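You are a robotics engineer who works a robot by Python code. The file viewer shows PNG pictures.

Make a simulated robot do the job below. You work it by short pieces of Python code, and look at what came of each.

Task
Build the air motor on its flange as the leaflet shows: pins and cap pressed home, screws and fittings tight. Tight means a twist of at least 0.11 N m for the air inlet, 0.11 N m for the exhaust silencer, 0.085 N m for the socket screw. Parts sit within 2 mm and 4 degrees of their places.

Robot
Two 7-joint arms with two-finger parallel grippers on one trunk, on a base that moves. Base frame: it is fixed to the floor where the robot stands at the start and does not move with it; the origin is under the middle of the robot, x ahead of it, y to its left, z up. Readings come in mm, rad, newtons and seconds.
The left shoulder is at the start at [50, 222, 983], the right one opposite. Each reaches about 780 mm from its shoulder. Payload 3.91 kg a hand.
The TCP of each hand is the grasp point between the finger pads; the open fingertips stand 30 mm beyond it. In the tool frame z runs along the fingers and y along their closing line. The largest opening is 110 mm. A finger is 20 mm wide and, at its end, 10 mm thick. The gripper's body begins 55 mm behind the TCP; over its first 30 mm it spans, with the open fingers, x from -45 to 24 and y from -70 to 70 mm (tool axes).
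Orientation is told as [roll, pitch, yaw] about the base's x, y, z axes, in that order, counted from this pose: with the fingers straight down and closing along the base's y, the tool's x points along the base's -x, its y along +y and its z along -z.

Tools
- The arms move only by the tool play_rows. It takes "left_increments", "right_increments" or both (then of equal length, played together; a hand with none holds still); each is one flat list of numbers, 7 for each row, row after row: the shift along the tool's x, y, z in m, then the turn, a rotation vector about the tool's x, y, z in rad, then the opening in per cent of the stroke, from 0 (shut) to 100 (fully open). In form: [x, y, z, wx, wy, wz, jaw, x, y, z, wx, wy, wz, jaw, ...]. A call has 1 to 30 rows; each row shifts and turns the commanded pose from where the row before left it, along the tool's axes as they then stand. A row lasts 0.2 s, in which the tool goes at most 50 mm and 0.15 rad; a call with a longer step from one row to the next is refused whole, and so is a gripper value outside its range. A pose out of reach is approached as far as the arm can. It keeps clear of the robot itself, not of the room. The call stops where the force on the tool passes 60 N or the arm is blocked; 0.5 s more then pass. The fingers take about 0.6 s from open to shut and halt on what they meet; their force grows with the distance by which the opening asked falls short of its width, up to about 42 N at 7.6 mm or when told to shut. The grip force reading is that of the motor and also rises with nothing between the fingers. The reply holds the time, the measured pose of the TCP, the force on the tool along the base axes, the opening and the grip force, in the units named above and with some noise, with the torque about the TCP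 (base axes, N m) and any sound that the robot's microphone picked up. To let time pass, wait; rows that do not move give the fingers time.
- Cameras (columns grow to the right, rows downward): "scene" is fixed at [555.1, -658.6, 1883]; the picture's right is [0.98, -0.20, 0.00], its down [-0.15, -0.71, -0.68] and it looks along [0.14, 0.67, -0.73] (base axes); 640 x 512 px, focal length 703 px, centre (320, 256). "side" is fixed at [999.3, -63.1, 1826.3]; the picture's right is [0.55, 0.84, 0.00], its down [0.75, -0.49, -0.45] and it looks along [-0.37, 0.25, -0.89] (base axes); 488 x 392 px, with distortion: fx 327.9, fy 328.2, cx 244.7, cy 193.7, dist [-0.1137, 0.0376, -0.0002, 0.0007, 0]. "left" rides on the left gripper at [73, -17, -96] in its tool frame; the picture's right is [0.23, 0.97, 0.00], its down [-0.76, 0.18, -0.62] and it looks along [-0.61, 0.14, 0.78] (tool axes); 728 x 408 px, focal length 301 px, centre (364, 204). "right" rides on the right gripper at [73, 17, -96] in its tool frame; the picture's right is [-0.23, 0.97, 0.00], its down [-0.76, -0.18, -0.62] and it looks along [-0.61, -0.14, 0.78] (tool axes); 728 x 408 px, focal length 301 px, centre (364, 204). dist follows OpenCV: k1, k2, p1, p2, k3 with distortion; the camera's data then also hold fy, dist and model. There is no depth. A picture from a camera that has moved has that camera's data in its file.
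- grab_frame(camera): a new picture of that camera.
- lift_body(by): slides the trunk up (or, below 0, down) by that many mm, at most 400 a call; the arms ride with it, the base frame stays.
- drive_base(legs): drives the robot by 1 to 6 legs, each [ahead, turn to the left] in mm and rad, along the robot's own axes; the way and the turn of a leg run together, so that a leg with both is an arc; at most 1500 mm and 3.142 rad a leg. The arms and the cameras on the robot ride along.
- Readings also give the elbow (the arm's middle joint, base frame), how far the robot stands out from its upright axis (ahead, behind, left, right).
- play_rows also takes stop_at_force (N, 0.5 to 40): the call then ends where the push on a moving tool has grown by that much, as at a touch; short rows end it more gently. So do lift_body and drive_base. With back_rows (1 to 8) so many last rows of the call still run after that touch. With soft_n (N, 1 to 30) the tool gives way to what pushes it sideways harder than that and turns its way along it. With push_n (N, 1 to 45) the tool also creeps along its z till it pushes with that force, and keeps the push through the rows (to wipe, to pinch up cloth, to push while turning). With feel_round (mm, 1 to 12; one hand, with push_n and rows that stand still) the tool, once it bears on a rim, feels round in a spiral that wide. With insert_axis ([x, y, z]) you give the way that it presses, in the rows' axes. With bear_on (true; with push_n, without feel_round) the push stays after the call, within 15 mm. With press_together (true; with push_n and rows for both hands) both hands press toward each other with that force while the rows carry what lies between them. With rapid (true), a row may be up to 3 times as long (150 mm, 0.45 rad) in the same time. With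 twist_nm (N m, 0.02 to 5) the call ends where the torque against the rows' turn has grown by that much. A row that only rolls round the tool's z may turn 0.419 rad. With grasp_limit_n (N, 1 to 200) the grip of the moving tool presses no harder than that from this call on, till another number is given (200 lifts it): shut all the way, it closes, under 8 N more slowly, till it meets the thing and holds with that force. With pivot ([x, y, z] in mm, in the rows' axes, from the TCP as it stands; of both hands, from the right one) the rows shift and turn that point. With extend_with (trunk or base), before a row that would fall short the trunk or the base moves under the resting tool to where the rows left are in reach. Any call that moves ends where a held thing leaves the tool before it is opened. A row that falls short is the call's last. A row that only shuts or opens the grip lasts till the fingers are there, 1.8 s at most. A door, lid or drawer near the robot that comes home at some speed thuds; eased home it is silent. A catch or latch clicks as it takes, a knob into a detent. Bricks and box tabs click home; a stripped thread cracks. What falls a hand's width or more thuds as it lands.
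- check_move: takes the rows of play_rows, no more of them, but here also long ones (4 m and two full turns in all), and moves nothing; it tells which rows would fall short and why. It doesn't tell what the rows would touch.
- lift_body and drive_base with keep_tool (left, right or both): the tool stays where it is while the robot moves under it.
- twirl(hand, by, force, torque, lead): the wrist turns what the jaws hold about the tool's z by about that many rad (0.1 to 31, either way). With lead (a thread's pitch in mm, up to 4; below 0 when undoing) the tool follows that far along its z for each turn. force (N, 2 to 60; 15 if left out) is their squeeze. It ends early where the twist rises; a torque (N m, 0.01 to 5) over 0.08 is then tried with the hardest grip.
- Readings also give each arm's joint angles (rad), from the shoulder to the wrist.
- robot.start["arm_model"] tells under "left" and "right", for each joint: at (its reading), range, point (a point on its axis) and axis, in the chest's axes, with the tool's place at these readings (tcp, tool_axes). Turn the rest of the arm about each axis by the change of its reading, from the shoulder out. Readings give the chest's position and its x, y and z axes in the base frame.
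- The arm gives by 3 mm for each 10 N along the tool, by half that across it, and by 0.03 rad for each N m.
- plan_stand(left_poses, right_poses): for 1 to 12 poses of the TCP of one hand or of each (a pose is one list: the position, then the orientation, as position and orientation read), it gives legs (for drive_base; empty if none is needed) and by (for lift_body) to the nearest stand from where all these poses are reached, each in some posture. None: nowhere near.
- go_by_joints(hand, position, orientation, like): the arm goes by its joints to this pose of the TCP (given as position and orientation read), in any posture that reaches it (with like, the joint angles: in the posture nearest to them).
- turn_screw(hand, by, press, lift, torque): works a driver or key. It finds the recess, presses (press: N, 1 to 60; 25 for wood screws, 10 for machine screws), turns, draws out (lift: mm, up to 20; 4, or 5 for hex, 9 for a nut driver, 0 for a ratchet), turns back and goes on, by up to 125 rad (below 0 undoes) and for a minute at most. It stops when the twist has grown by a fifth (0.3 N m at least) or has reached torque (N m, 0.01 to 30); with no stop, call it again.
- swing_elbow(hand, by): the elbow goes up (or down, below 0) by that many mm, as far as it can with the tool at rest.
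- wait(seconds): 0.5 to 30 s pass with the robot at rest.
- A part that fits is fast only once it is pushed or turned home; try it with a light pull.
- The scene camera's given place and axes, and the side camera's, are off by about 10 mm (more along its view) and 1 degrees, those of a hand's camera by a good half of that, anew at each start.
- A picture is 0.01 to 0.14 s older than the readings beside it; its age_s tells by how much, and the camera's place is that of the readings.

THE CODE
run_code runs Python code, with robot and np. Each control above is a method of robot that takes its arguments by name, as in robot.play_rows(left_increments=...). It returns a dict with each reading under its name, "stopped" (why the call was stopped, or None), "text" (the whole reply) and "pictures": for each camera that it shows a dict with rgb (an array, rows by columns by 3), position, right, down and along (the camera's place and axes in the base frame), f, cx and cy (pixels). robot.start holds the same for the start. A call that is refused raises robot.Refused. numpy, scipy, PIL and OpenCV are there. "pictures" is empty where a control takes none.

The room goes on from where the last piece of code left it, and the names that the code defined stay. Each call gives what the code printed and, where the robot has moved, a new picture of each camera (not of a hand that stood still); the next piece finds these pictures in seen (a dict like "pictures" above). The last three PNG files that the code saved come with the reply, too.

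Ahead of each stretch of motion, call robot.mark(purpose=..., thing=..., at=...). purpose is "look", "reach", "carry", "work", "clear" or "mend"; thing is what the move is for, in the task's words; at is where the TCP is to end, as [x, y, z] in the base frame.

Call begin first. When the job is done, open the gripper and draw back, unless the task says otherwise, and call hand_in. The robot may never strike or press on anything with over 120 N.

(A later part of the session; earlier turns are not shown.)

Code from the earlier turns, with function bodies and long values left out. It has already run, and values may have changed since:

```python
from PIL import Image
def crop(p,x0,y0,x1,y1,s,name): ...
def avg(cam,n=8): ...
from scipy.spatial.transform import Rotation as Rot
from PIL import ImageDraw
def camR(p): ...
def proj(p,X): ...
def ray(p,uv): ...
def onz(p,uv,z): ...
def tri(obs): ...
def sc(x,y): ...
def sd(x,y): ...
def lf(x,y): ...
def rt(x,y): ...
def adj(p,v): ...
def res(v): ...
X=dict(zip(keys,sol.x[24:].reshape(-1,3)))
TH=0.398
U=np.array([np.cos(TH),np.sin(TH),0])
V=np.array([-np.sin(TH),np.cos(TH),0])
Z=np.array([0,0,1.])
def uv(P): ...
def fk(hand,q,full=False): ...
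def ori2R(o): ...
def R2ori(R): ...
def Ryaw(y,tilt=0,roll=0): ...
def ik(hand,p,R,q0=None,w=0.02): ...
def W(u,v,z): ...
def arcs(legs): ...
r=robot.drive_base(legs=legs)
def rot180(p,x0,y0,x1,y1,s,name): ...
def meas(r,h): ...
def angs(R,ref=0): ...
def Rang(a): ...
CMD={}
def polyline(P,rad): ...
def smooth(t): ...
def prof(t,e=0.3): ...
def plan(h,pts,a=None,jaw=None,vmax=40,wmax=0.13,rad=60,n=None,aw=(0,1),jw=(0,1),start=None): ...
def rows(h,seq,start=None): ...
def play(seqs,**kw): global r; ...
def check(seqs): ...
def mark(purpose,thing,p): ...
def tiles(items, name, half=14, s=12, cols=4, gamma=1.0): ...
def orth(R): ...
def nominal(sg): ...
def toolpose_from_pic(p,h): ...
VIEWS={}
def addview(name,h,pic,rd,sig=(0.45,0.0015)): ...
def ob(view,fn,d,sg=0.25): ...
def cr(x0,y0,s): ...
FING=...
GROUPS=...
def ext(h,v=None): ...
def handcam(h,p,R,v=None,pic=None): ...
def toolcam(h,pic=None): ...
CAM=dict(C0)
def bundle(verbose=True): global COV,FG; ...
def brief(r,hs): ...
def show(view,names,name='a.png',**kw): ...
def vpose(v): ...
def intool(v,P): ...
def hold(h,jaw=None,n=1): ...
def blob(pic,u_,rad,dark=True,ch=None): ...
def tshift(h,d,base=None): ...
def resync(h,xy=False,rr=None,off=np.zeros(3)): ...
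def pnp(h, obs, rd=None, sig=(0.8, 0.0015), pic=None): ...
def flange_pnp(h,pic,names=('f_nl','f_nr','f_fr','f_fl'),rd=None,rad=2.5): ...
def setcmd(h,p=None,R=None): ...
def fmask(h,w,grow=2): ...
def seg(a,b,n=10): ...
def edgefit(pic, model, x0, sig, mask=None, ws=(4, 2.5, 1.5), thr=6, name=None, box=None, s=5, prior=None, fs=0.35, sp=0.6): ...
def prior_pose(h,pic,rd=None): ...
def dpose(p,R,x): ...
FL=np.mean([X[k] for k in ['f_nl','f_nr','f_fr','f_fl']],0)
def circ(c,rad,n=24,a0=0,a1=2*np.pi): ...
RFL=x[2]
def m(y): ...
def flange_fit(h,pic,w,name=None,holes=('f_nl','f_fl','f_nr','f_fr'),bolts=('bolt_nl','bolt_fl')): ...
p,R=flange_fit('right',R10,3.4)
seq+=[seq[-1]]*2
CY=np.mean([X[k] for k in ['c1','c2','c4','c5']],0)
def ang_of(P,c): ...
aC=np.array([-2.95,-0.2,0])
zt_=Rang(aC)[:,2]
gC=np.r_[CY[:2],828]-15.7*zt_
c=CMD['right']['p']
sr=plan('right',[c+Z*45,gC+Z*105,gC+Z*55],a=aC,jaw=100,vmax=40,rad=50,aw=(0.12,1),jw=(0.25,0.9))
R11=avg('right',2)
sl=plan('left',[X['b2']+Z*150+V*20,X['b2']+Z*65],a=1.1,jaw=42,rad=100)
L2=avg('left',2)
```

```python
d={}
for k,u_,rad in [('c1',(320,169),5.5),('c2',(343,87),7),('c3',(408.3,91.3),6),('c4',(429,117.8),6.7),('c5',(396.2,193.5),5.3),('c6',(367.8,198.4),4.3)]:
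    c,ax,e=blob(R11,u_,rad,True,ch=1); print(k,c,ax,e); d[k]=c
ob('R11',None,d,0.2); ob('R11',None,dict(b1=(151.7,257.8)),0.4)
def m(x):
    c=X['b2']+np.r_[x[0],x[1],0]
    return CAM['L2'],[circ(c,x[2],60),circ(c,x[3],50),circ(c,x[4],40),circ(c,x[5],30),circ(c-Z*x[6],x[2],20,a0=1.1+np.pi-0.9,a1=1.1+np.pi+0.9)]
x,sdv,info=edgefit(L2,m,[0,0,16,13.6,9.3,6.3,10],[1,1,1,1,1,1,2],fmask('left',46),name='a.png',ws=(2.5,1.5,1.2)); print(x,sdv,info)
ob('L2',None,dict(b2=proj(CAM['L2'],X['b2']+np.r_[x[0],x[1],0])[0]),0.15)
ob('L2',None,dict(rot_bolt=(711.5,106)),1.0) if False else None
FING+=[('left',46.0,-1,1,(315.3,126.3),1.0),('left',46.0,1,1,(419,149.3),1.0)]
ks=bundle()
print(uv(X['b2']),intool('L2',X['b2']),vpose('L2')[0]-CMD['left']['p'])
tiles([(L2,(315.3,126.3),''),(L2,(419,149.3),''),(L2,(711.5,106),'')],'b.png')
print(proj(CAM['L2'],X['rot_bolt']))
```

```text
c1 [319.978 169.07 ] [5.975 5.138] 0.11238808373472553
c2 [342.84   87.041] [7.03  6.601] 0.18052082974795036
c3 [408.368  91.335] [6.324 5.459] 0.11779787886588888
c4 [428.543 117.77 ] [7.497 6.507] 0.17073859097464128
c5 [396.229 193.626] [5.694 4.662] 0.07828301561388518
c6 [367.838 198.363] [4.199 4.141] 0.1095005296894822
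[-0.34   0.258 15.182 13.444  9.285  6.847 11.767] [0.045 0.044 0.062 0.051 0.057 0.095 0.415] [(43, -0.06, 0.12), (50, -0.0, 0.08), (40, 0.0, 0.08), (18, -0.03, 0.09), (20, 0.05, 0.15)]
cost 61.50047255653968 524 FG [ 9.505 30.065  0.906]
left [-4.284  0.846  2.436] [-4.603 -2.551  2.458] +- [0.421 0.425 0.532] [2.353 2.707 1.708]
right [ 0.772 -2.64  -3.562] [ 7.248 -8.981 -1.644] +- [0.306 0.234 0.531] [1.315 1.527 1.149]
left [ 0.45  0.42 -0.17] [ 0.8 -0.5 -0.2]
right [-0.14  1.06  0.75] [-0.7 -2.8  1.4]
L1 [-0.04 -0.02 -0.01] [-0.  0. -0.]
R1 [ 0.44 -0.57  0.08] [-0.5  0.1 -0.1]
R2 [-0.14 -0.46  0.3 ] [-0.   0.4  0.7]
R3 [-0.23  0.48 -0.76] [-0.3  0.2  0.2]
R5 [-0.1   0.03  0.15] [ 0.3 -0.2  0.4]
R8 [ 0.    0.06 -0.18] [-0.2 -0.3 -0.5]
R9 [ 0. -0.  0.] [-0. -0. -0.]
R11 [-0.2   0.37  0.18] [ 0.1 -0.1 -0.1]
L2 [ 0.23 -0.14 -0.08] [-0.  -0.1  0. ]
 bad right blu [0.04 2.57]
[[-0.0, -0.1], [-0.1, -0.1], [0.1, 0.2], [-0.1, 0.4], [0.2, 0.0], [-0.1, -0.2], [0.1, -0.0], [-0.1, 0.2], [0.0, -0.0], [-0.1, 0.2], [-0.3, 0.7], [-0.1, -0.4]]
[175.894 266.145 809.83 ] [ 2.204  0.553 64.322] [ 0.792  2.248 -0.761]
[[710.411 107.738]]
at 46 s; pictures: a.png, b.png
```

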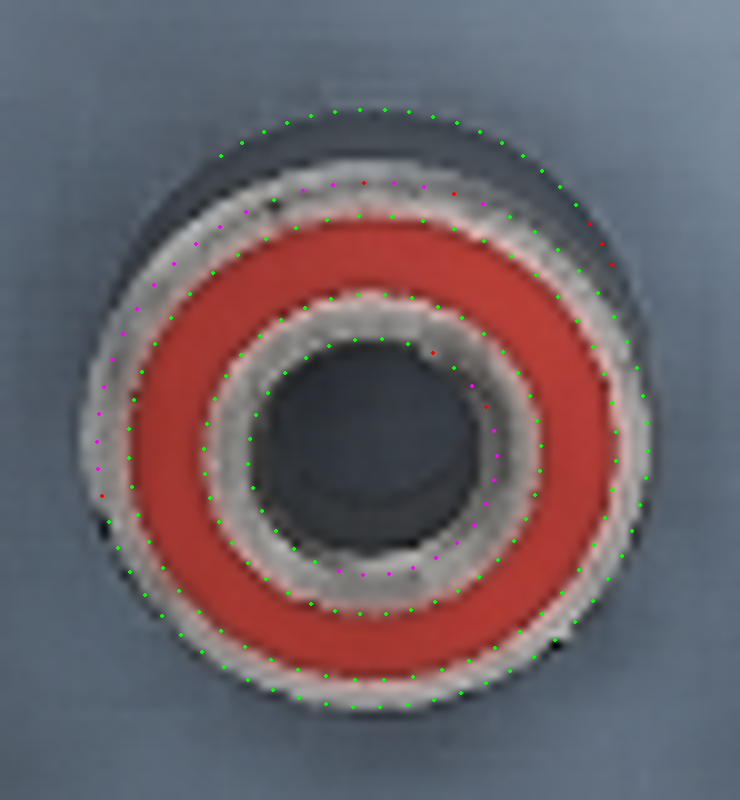

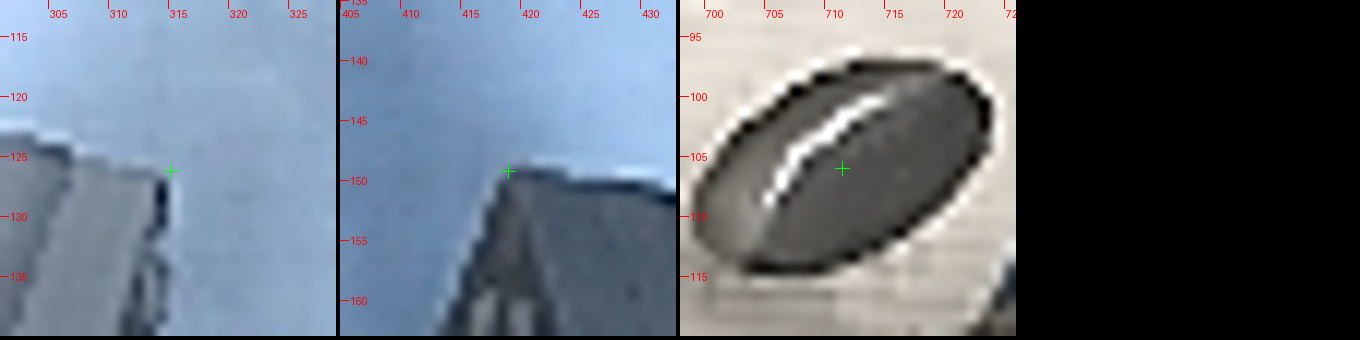

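```python
p,R=vpose('L2'); CMD['left']['p']=p.copy()
g=X['b2']+Z*24.5
play({'left':plan('left',[g+Z*12,g],jaw=38,vmax=20)})
L3=avg('left',2)
TCL=toolcam('left')
def bear_in_tool(h,pic,w,x0,name=None,zs=0.5):
    TC=toolcam(h)
    def m(x): return TC,[circ(x[:3],13.44,60),circ(x[:3],9.29,40)]
    x,sdv,info=edgefit(pic,m,x0,[2,2,zs],fmask(h,w),name=name,ws=(4,2,1.2)); print(x,sdv,info); return x
xb=bear_in_tool('left',L3,42,[0,0,24.5],'a.png',1.0)
```

```text
left t 46.9 uvz [175.7 265.8 835. ] meas-cmd [-0.2 -0.4  0.7] ang [ 0.002 -0.002  0.003] F [-0.2, 0.2, 0.3] T [-0.01, 0.0, 0.01] w 42.0 g 0.1 q [2.03, 0.335, -2.201, 1.325, -1.011, 1.274, -1.286] chz 984.1
[ 0.004 -0.444 24.311] [0.172 0.056 0.296] [(60, 0.0, 0.1), (40, -0.01, 0.09)]
at 47 s; pictures: scene, left, side, a.png
```

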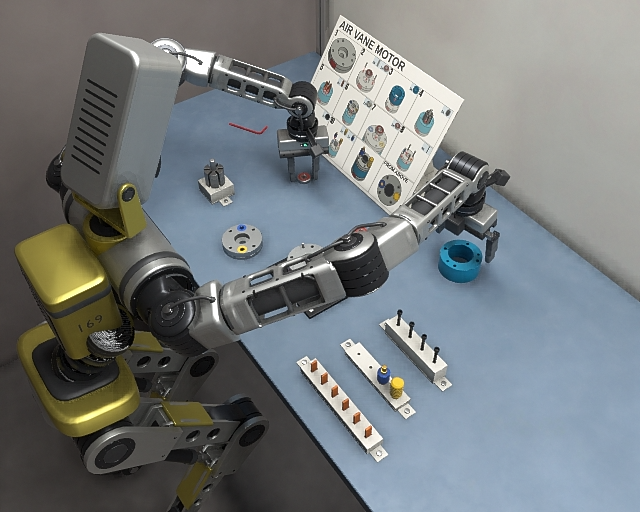

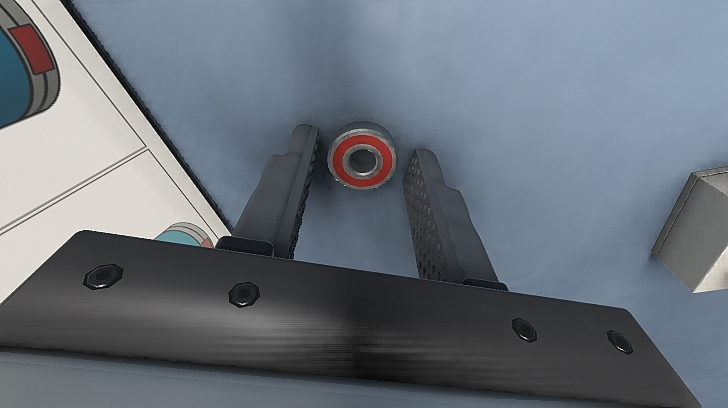

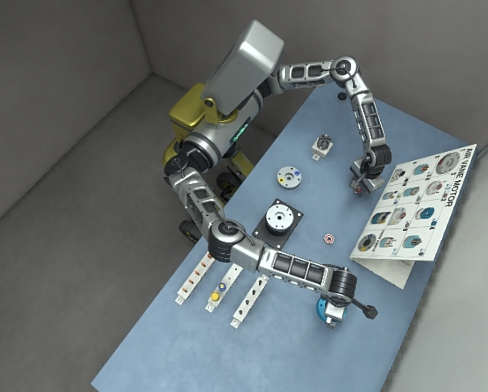

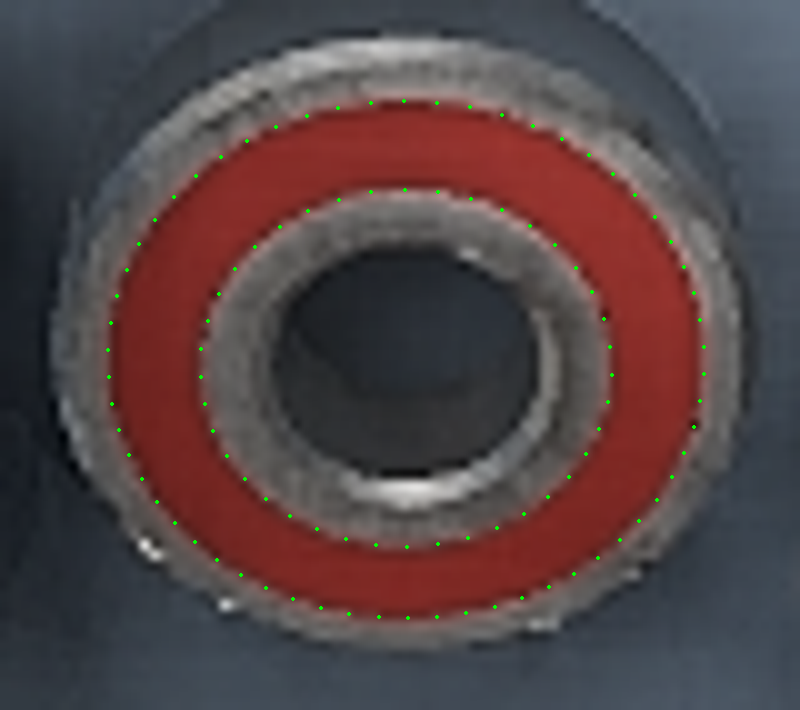

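```python
play({'left':hold('left',0)})
tp=FL+Z*40.5
c=CMD['left']['p']
sl=plan('left',[c+Z*95,tp+Z*35,tp],vmax=38,rad=45)
check({'left':sl})
mark('carry','bearing',FL+Z*31)
play({'left':sl})
L4=avg('left',2); print(addview('L4','left',L4,r,(0.6,0.0012)))
xb=bear_in_tool('left',L4,r['left_width'],[0,0,24.3],None,0.3)
p,R=flange_fit('left',L4,r['left_width'],'a.png',bolts=('bolt_nl','bolt_nr'))
print(uv(p),'pocket in tool',(FL-p)@R,p-CMD['left']['p'])
```

```text
left t 47.7 uvz [175.6 265.9 834.7] meas-cmd [-0.3 -0.3  0.4] ang [ 0.002 -0.     0.003] F [-0.1, 0.5, 0.2] T [0.0, 0.0, 0.03] w 30.5 g 42.2 q [2.03, 0.335, -2.201, 1.325, -1.011, 1.272, -1.286] chz 984.1
>> None {'left_mean force': [-0.07, 0.35, -0.07], 'right_mean force': [0.1, 0.0, -0.09]}
16 rows: every row is in reach
left t 51.4 uvz [  5.2  -2.2 911. ] meas-cmd [-0.9 -0.8  0.3] ang [ 0.004 -0.     0.   ] F [0.3, 0.0, -0.4] T [-0.01, 0.01, 0.0] w 30.5 g 42.0 q [2.262, -0.255, -1.929, 1.314, -0.757, 1.318, -0.716] chz 984.7
(array([-0.03,  1.66, -1.35]), array([ 0.   ,  0.001, -0.002]))
[-0.044 -0.141 24.13 ] [0.129 0.052 0.217] [(56, -0.05, 0.1), (40, -0.0, 0.1)]
[ 0.93   0.223 -0.086 -0.    -0.    -0.   ] [(88, -0.02, 0.2), 0, (24, 0.01, 0.12), (24, 0.34, 0.39), (24, 0.32, 0.32), (5, -0.39, 0.39), 0]
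[  6.433  -1.599 910.238] pocket in tool [-0.008  0.385 40.085] [ 0.398 -0.029 -0.415]
at 51 s; pictures: scene, left, side, a.png
```

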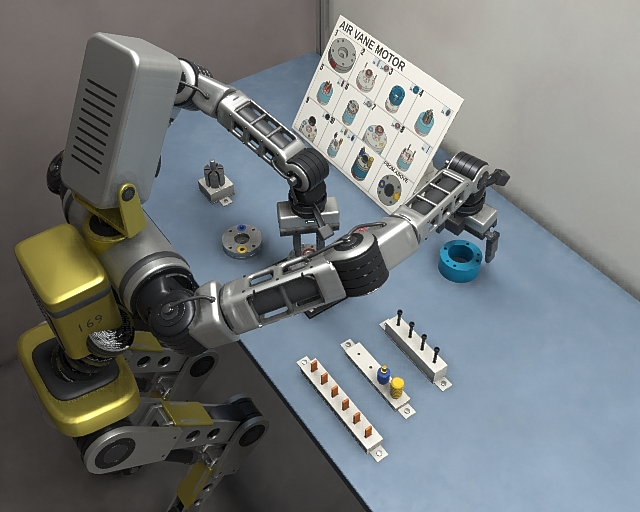

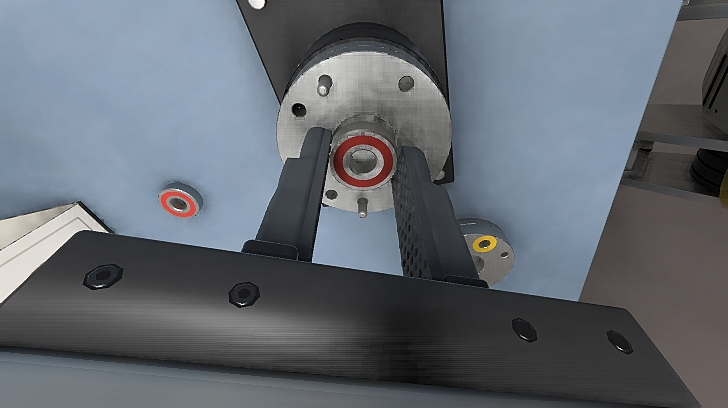

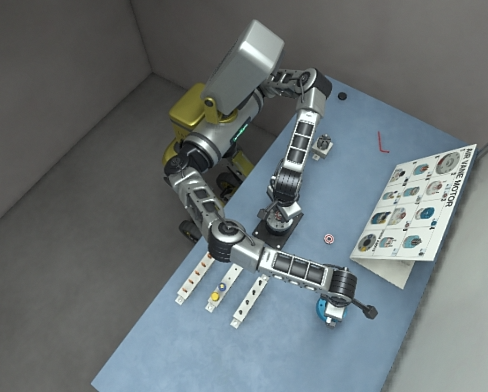

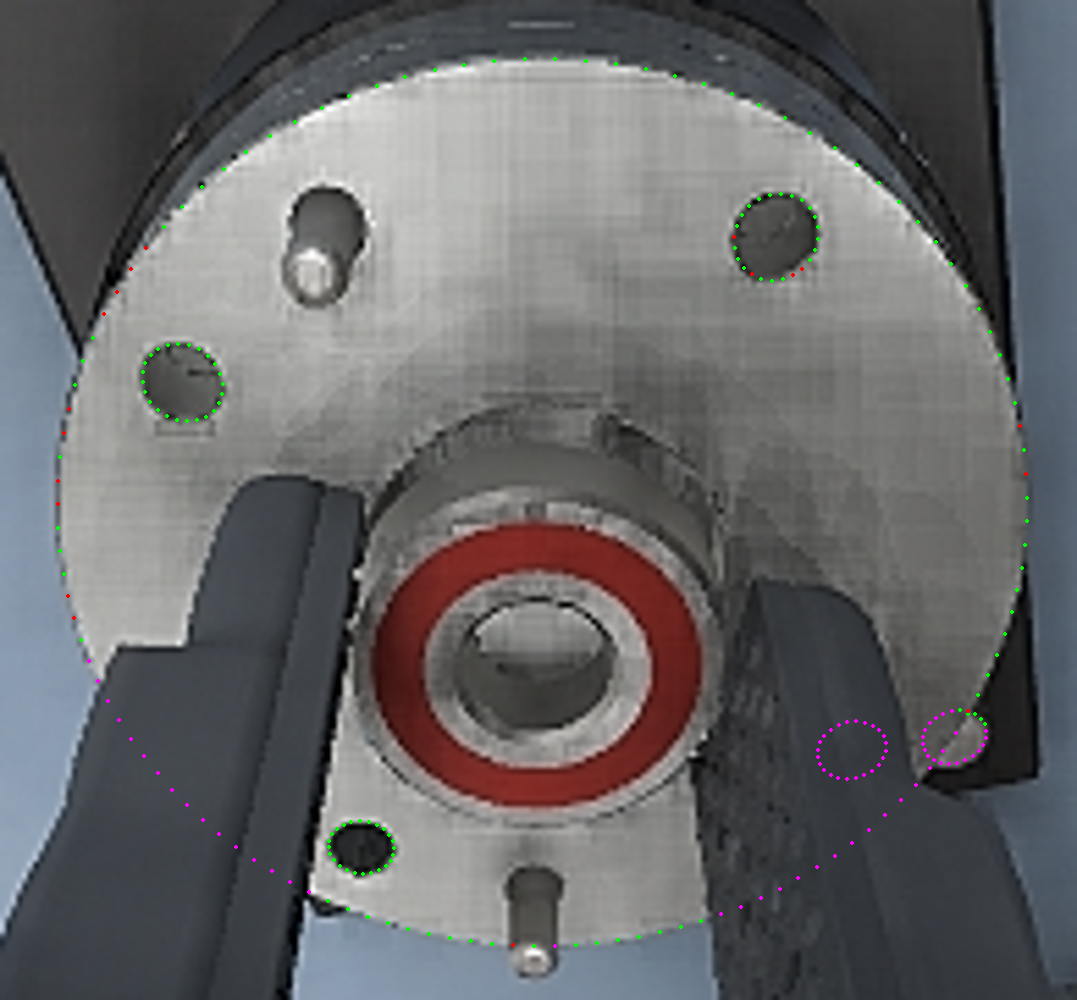

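```python
p0=tshift('left',[0.05,0.5,4])
seq=plan('left',[p0],n=2)
seq+=plan('left',[p0-Z*5.5],n=3,start=seq[-1])
play({'left':seq},stop_at_force=6)
L5=avg('left',2)
xb=bear_in_tool('left',L5,r['left_width'],[0,0,24.3],None,0.3)
p,R=flange_fit('left',L5,r['left_width'],'a.png',bolts=('bolt_nl','bolt_nr'))
print(uv(p),'pocket in tool',(FL-p)@R,p-CMD['left']['p'])
```

```text
left t 52.7 uvz [  4.4  -1.9 900.7] meas-cmd [-1.3 -0.6 -0.5] ang [ 0.002 -0.     0.   ] F [0.7, -0.3, 0.7] T [0.02, 0.0, 0.0] w 30.5 g 42.4 q [2.25, -0.255, -1.939, 1.333, -0.768, 1.293, -0.705] chz 984.7
[-0.048 -0.138 24.144] [0.13  0.052 0.218] [(56, -0.05, 0.1), (40, -0.0, 0.1)]
[ 0.322  0.257  0.511 -0.    -0.     0.   ] [(86, -0.09, 0.2), 0, (22, 0.05, 0.19), (23, 0.41, 0.41), (24, 0.0, 0.15), 0, 0]
[  5.79   -1.167 901.085] pocket in tool [ 0.098 -0.374 30.931] [ 0.14   0.134 -0.069]
at 53 s; pictures: scene, left, side, a.png
```

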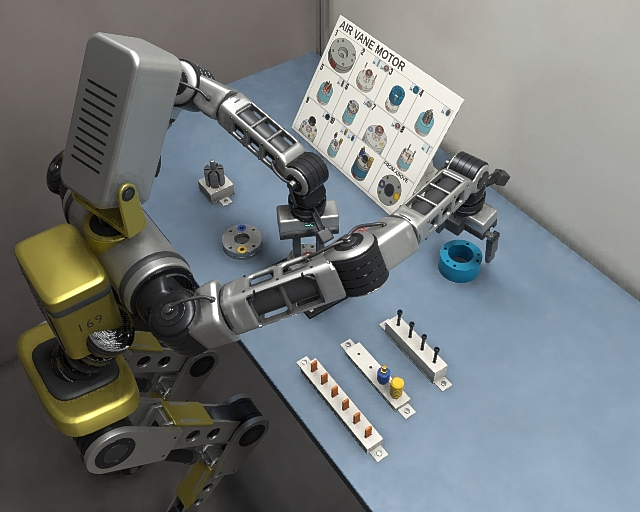

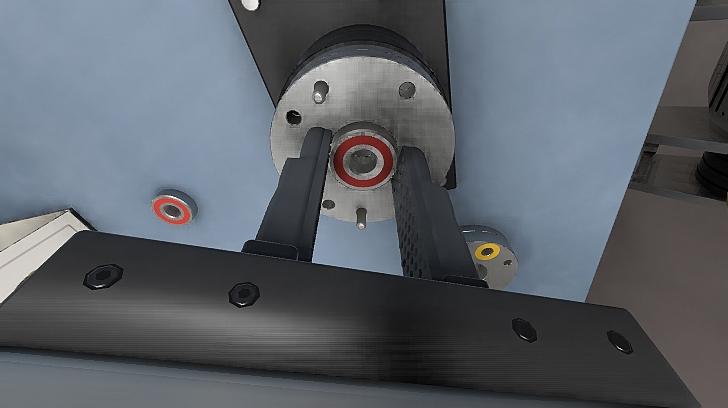

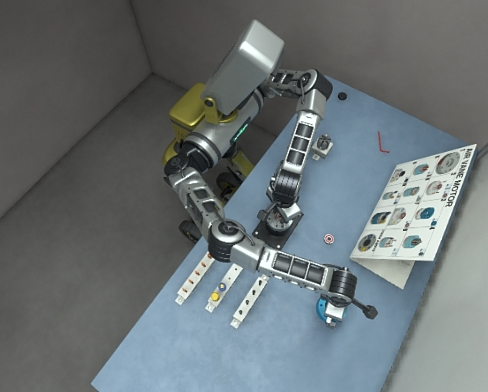

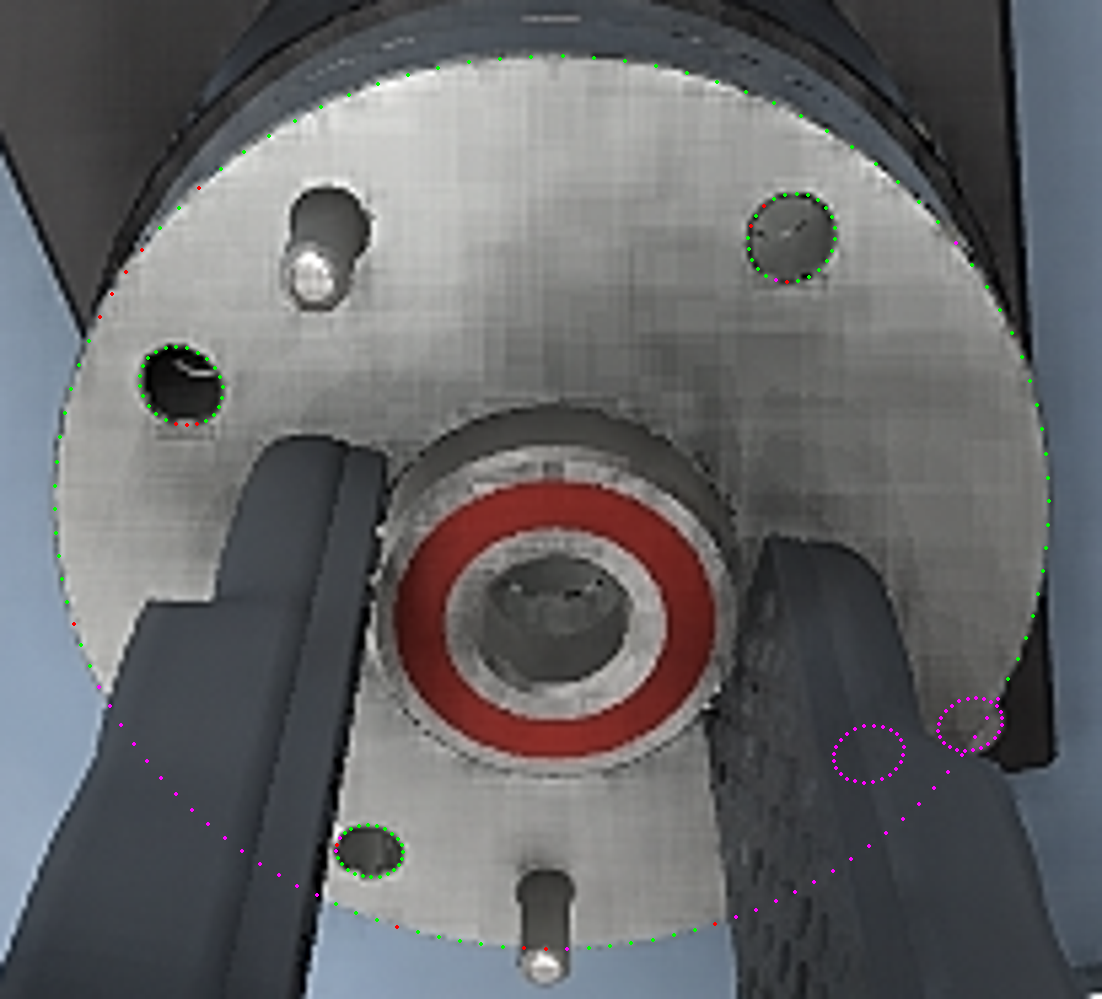

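```python
mark('clear','bearing',CMD['left']['p'])
play({'left':hold('left',35)})
L6=avg('left',2)
p,R=flange_fit('left',L6,r['left_width'],None,bolts=('bolt_nl','bolt_nr'))
def bear_world(cam,pic,mask,c0,name=None):
    def m(x): return cam,[circ(c0+x[:3],13.44,60),circ(c0+x[:3],9.29,40)]
    x,sdv,info=edgefit(pic,m,[0,0,0],[.3,.3,3],mask,name=name,ws=(5,2.5,1.2)); print(x,sdv,info); return x
bear_world(handcam('left',p,R),L6,fmask('left',38),FL,'a.png')
```

```text
left t 53.4 uvz [  4.1  -1.9 900.6] meas-cmd [-1.5 -0.6 -0.6] ang [ 0.002 -0.002 -0.   ] F [0.5, 0.0, -0.1] T [0.0, -0.02, -0.02] w 38.5 g 0.0 q [2.25, -0.255, -1.939, 1.335, -0.768, 1.293, -0.705] chz 984.7
>> None {'left_mean force': [0.12, -0.21, -0.19], 'right_mean force': [-0.02, 0.11, 0.32]}
[ 0.284  0.246  0.605 -0.    -0.     0.   ] [(86, -0.09, 0.2), 0, (24, 0.1, 0.2), (24, 0.49, 0.49), (22, -0.0, 0.25), 0, 0]
[ 0.145 -0.104 -0.228] [0.049 0.158 0.288] [(60, 0.01, 0.1), (40, -0.0, 0.09)]
at 53 s; pictures: scene, left, side, a.png
```

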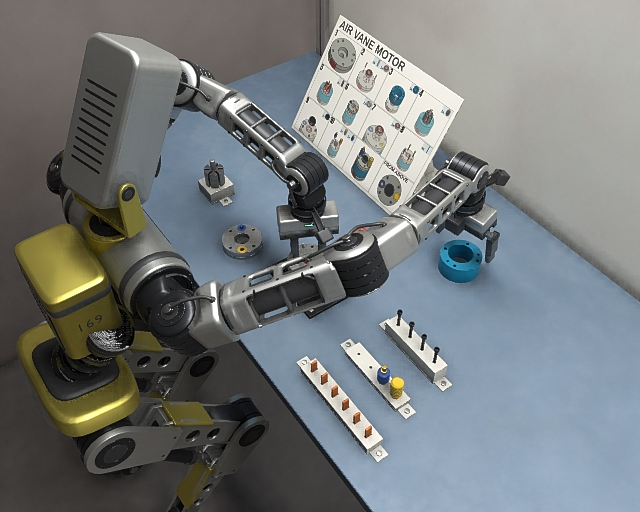

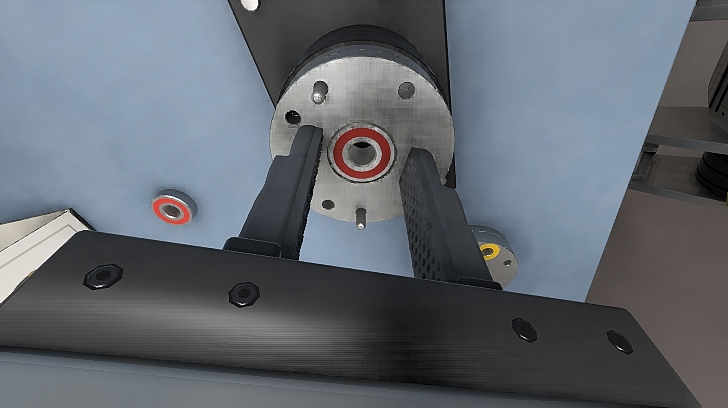

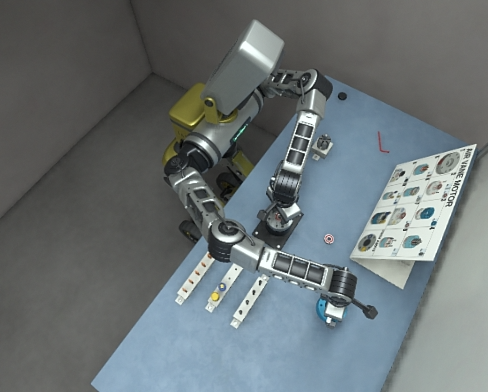

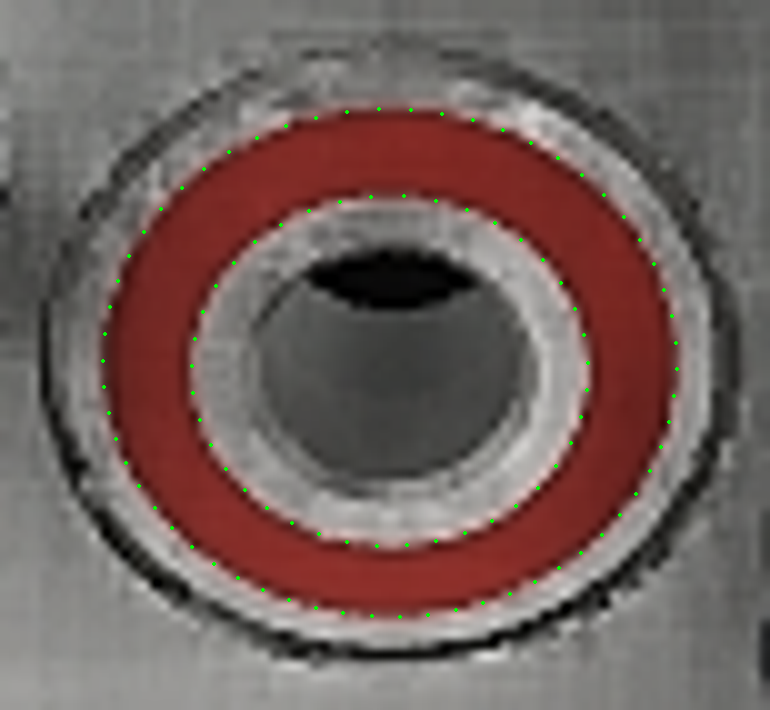

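```python
c=CMD['left']['p']; tp=X['rot_top']+Z*52
mark('reach','rotor',X['rot_top']+Z*15)
play({'left':plan('left',[c+Z*65,tp+Z*22,tp],jaw=26,vmax=40,rad=50,jw=(0.3,1))})
L7=avg('left',2); print(addview('L7','left',L7,r,(0.6,0.0012)))
CAM['L7']=handcam('left',VIEWS['L7']['p'],VIEWS['L7']['R'],pic=L7)
crop(L7,240,20,500,230,5,'a.png')
CY=np.mean([X[k] for k in ['c1','c2','c4','c5']],0); print(uv(CY))
p,R=vpose('R11'); print(p-CMD['right']['p'],angs(R,-2.95)-CMD['right']['a'])
CMD['right']['p']=p.copy()
gC=np.r_[CY[:2],828]-15.7*zt_
mark('reach','cylinder',gC)
play({'right':plan('right',[gC+Z*20,gC],jaw=92,vmax=22)})
R12=avg('right',2)
def cyl_model(c,psi,Rm,ecc,rb,ro=42.5):
    # c: top centre; psi: direction of pin bisector in frame Rm (z up)
    def cc(q,rad,n=24):
        t=np.linspace(0,2*np.pi,n,endpoint=False); P=np.r_[q,0]+rad*np.c_[np.cos(t),np.sin(t),0*t]; T=np.c_[-np.sin(t),np.cos(t),0*t]
        M=Rm@Rot.from_euler('z',psi).as_matrix(); return c+P@M.T,T@M.T
    o=[cc([0,0],ro,120),cc(ecc,rb,80)]
    for a,rad in ((45,3.3),(135,3.3),(225,3.3),(315,3.3),(75,2.8),(-75,2.8)): o.append(cc(35*np.array([np.cos(np.radians(a)),np.sin(np.radians(a))]),rad))
    return o
def m(x): return CAM['R11'],cyl_model(CY+x[:3],TH+x[3],np.eye(3),x[4:6],x[6],x[7])
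x,sdv,info=edgefit(R11,m,[0,0,0,np.radians(-110),-3,0,25,42.5],[1,1,1,.02,2,2,2,.5],fmask('right',110),name='b.png',ws=(5,3,1.5)); print(x,sdv,info,np.degrees(x[3]))
xc=x
```

```text
left t 57.0 uvz [-13.3 347.  945.6] meas-cmd [-2.2 -1.9 -0.2] ang [-0.001 -0.     0.005] F [0.6, 0.1, -0.4] T [-0.01, 0.01, 0.04] w 28.1 g 0.2 q [2.519, 0.906, -2.117, 2.101, -0.979, 1.529, -1.026] chz 982.5
(array([ 0.41,  2.83, -2.72]), array([ 0.   , -0.002, -0.001]))
[ 281.605 -149.731  839.757]
[ 0.666 -0.789 -0.455] [0.001 0.001 0.003]
right t 58.3 uvz [ 278.3 -149.3  843.4] meas-cmd [-0.2  1.   0. ] ang [-0.003 -0.002  0.001] F [-0.1, 0.5, 0.4] T [-0.01, -0.01, 0.02] w 101.2 g 0.1 q [1.892, 0.525, -2.138, 0.906, -1.122, 1.243, 0.093] chz 982.1
[-0.007 -0.121  0.123 -1.921 -3.007  0.094 26.081 42.808] [0.099 0.053 0.3   0.002 0.082 0.082 0.067 0.087] [(120, 0.04, 0.25), (80, 0.01, 0.19), (22, 0.75, 0.75), (24, 0.41, 0.41), (24, 0.3, 0.3), (24, 0.2, 0.21), (24, 0.45, 0.45), (24, -0.05, 0.19)] -110.08573878334445
at 58 s; pictures: scene, right, left, side, a.png, b.png
```

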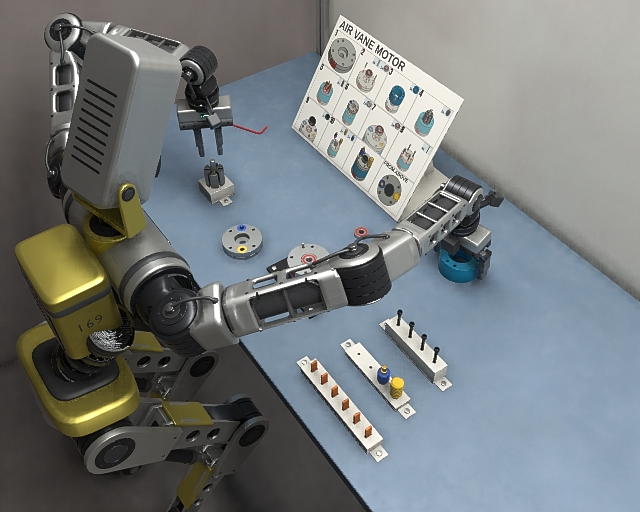

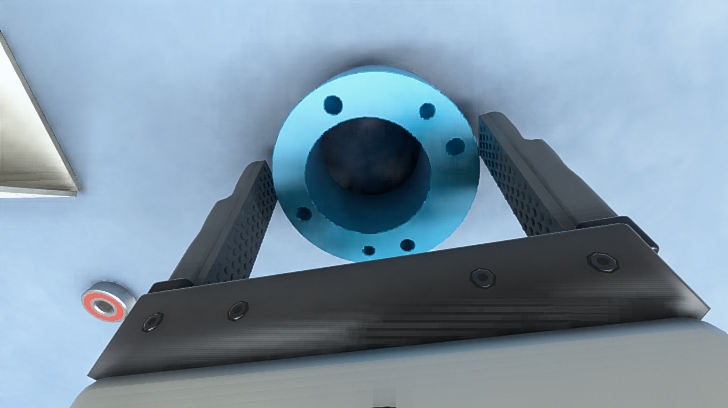

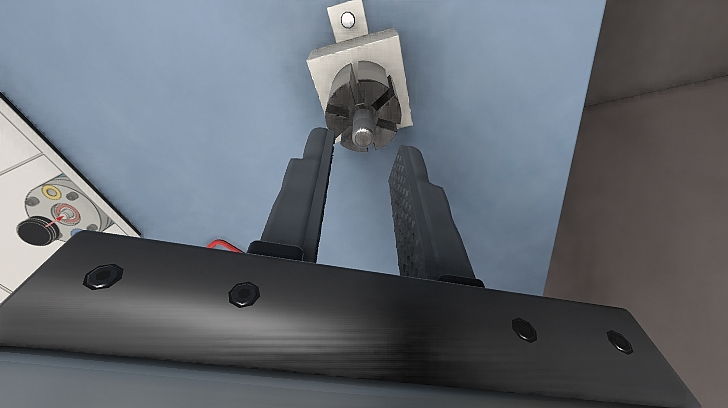

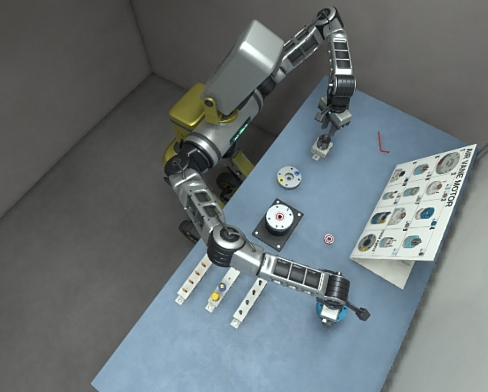

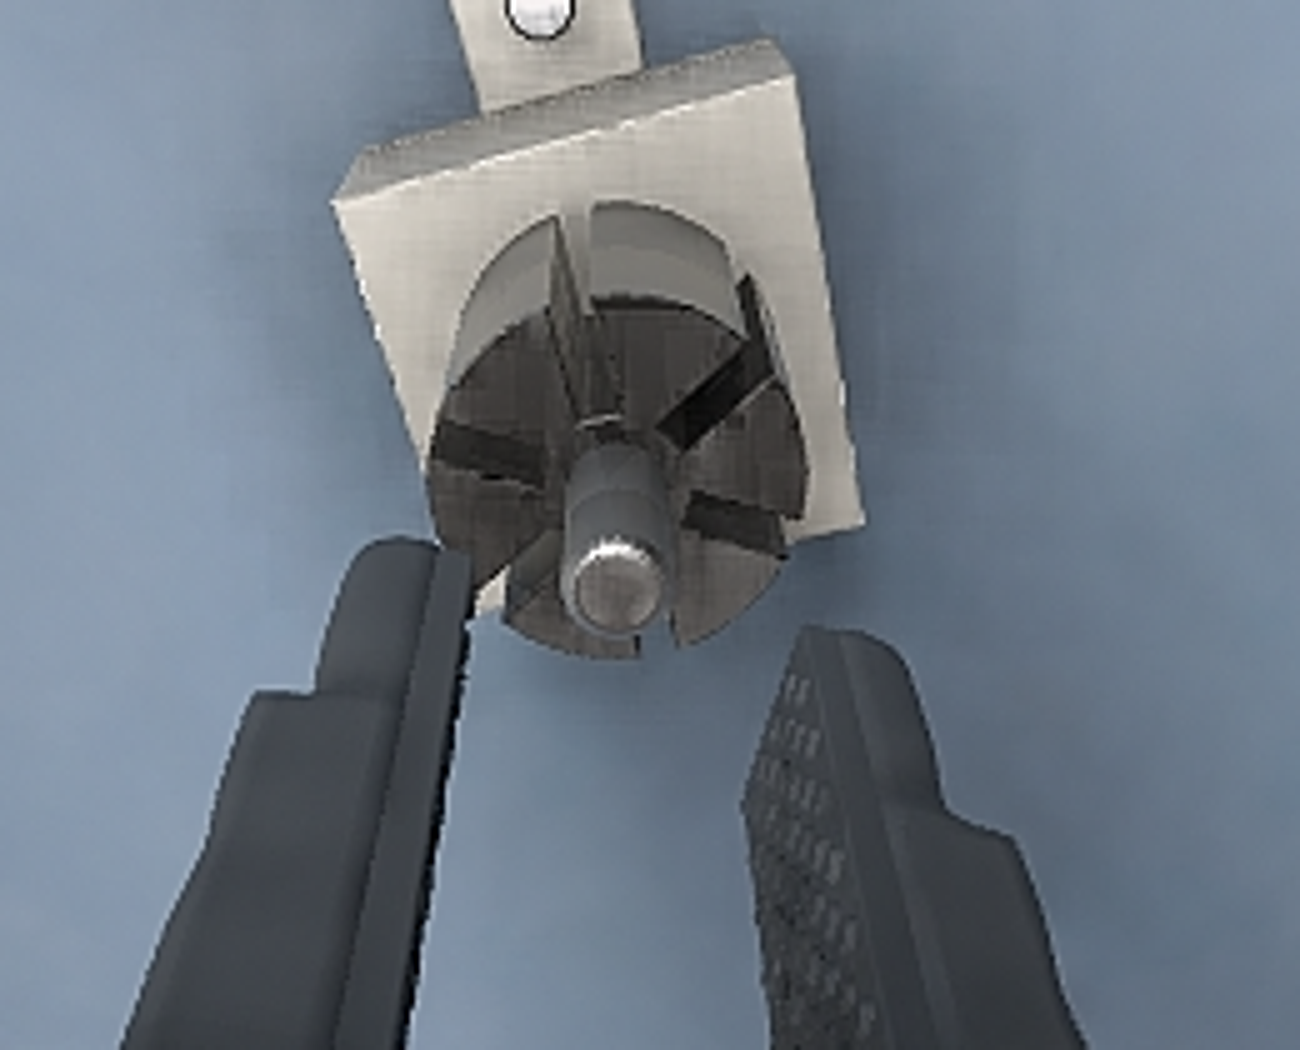

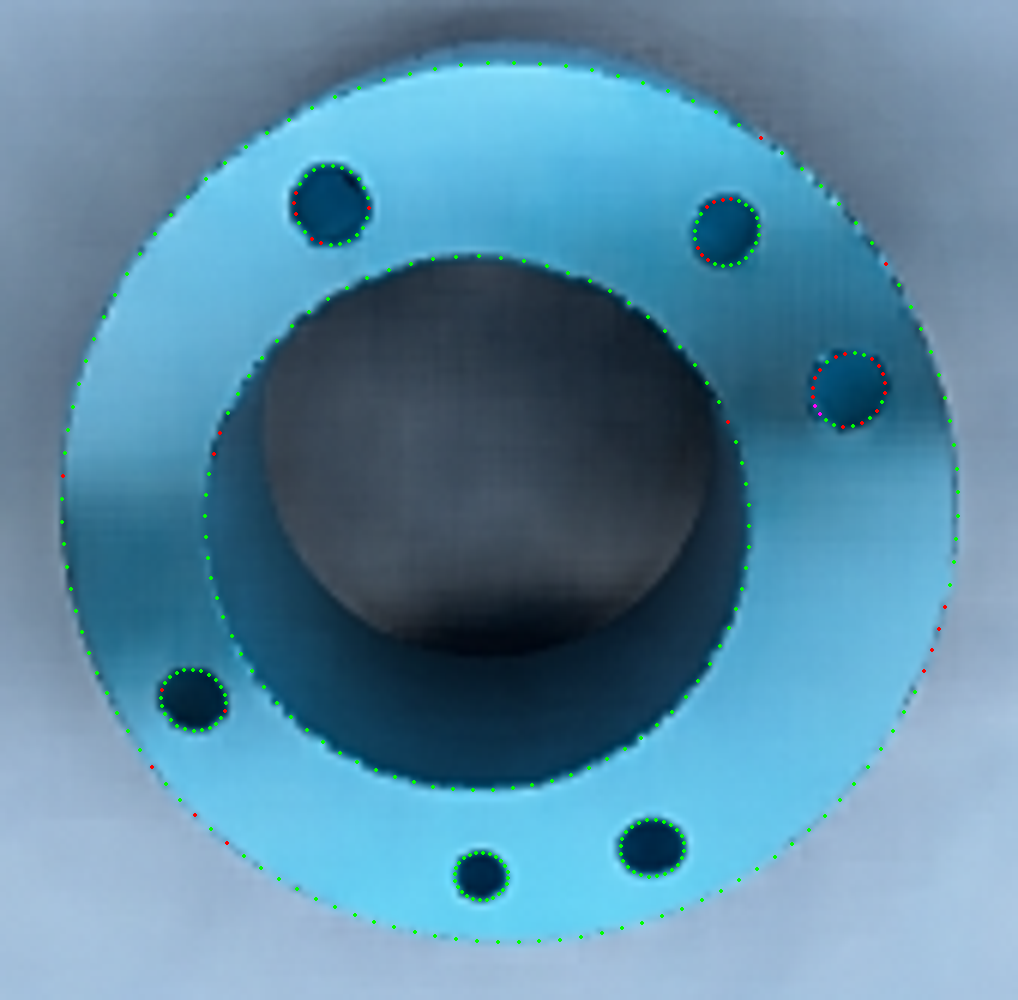

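```python
play({'right':hold('right',0)})
R13=avg('right',2)
p13,R13R=prior_pose('right',R13)
TCR=toolcam('right')
# cylinder pose in tool frame
def cyl_in_tool(pic,c0,M0,w,name=None,sig=(1.5,1.5,1.0,.02,.004,.004)):
    def m(x): return TCR,cyl_model(c0+x[:3],x[3],M0@Rot.from_rotvec([x[4],x[5],0]).as_matrix(),[-3,0],26.05,42.7)
    x,sdv,info=edgefit(pic,m,np.zeros(6),sig,fmask('right',w),name=name,ws=(4,2.5,1.5)); print(x,sdv,info)
    return c0+x[:3],M0@Rot.from_rotvec([x[4],x[5],0]).as_matrix()@Rot.from_euler('z',x[3]).as_matrix()
c0=(CY-CMD['right']['p'])@R13R; M0=R13R.T@Rot.from_euler('z',TH+xc[3]).as_matrix()
cT,MT=cyl_in_tool(R13,c0,M0,r['right_width'],'a.png'); print(cT)
PSI_F=TH+np.radians(-0.3)
def target_for(cT,MT,top,psi):
    Rw=Rot.from_euler('z',psi).as_matrix()@MT.T
    return top-Rw@cT,Rw
tp,Rw=target_for(cT,MT,FL+Z*56,PSI_F); print(uv(tp),angs(Rw,-1))
c=CMD['right']['p']
sr=plan('right',[c+Z*105,tp+Z*22,tp],a=angs(Rw,-1),vmax=30,wmax=0.11,rad=45,aw=(0.1,0.9))
check({'right':sr})
```

```text
right t 59.2 uvz [ 278.3 -149.4  843.4] meas-cmd [-0.2  1.   0. ] ang [-0.003 -0.002  0.003] F [-0.1, 0.4, -0.5] T [0.03, 0.09, 0.0] w 85.6 g 42.1 q [1.892, 0.525, -2.14, 0.908, -1.124, 1.241, 0.094] chz 982.1
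>> None {'left_mean force': [0.22, 0.2, -0.11], 'right_mean force': [-0.01, -0.03, 0.24]}
[-0.009  0.158 -0.656  0.002 -0.    -0.002] [0.051 0.036 0.096 0.001 0.003 0.003] [(69, 0.01, 0.19), (76, 0.16, 0.4), (20, 0.25, 0.25), (24, 0.61, 0.61), (24, 0.05, 0.48), (18, 0.25, 0.28), (24, 0.2, 0.21), (20, 0.02, 0.08)]
[2.32  0.141 3.525]
[  7.466  -4.061 929.139] [-1.039 -0.203  0.   ]
26 rows: every row is in reach
at 59 s; pictures: scene, right, side, a.png
```

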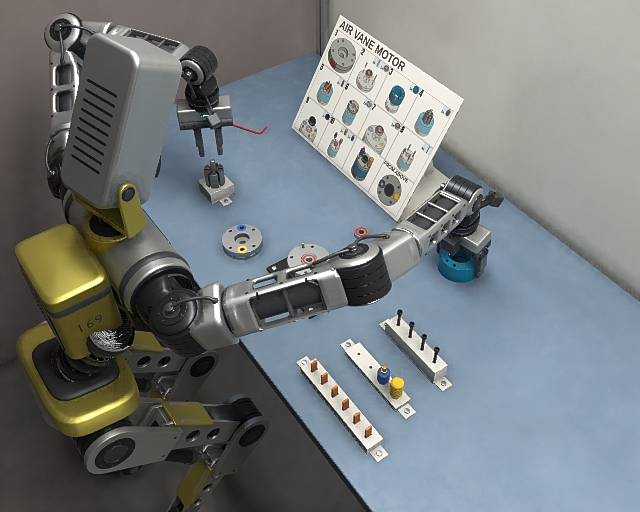

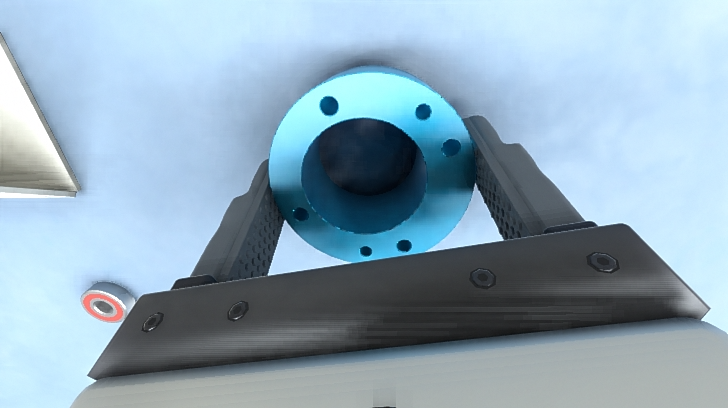

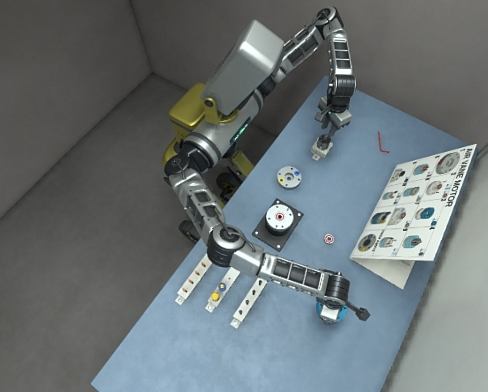

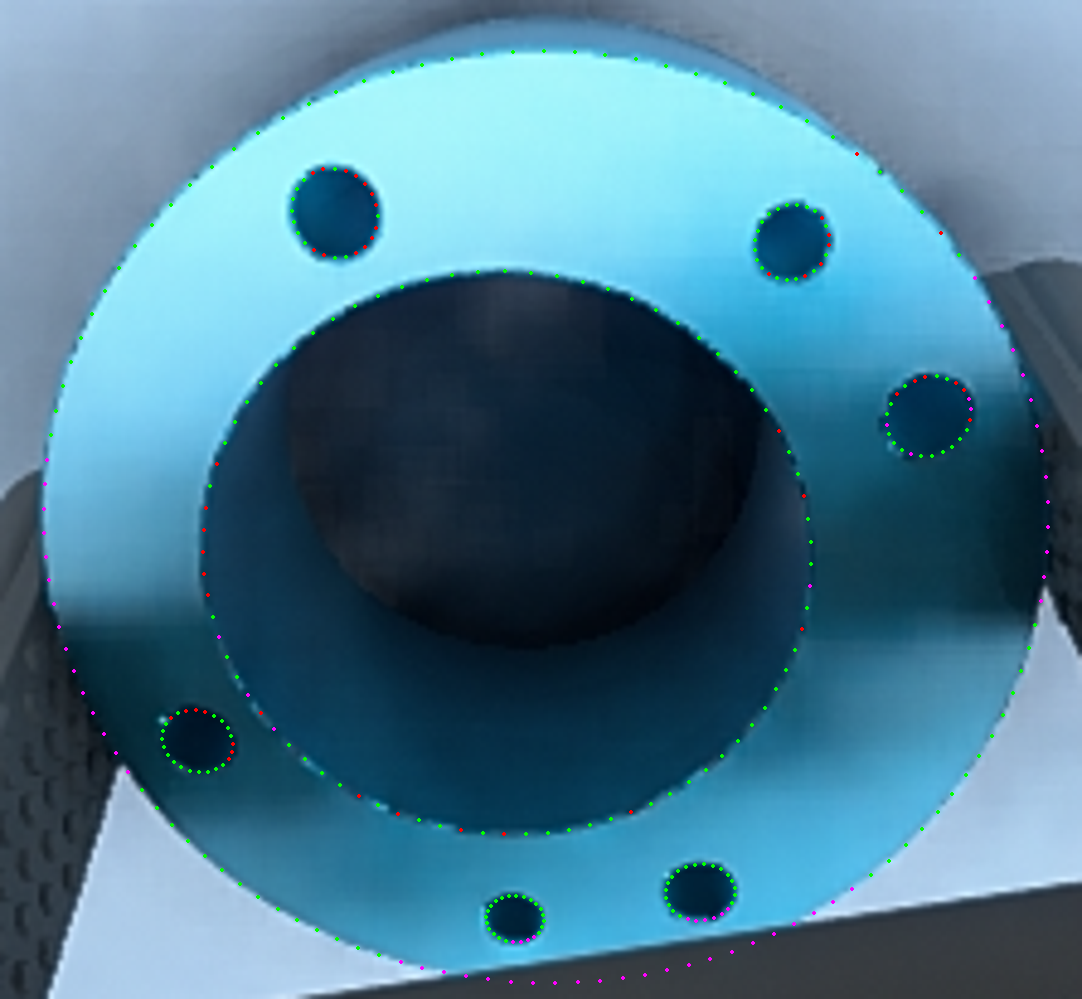

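```python
mark('carry','cylinder',tp-Z*16)
play({'right':sr})
R14=avg('right',3)
cT2,MT2=cyl_in_tool(R14,cT,MT,r['right_width'],None,sig=(1.5,1.5,1.0,.02,.02,.01)); print(cT2)
p0,R0_=prior_pose('right',R14)
I=Image.fromarray(R14['rgb']).resize((1456,816),Image.BICUBIC); D=ImageDraw.Draw(I)
cam=handcam('right',p0,R0_)
for P in [circ(FL,RFL,120)[0],circ(FL,13.44,40)[0],circ(FL,9.29,30)[0]]+[circ(X[k],4.37)[0] for k in GROUPS[0]]+[circ(X[k],3.3)[0] for k in GROUPS[1]]:
    for a in proj(cam,P)*2: D.ellipse([a[0]-1,a[1]-1,a[0]+1,a[1]+1],fill='lime')
I.save('a.png')
```

```text
right t 64.7 uvz [  8.   -4.  928.2] meas-cmd [ 0.6  0.1 -0.9] ang [-0.008  0.002 -0.   ] F [-0.1, -0.3, -3.8] T [-0.01, -0.01, 0.02] w 85.6 g 41.5 q [2.159, 0.826, -1.812, 1.997, -0.97, 1.478, -0.967] chz 981.9
[ 0.06  -0.039 -0.293  0.    -0.001  0.005] [0.064 0.039 0.111 0.001 0.004 0.003] [(67, -0.1, 0.28), (78, 0.2, 0.29), (22, 0.4, 0.4), (22, 0.83, 0.83), (24, 0.66, 0.66), (18, 0.35, 0.35), (24, 0.09, 0.22), (19, 0.2, 0.2)]
[2.38  0.103 3.231]
at 65 s; pictures: scene, right, side, a.png
```

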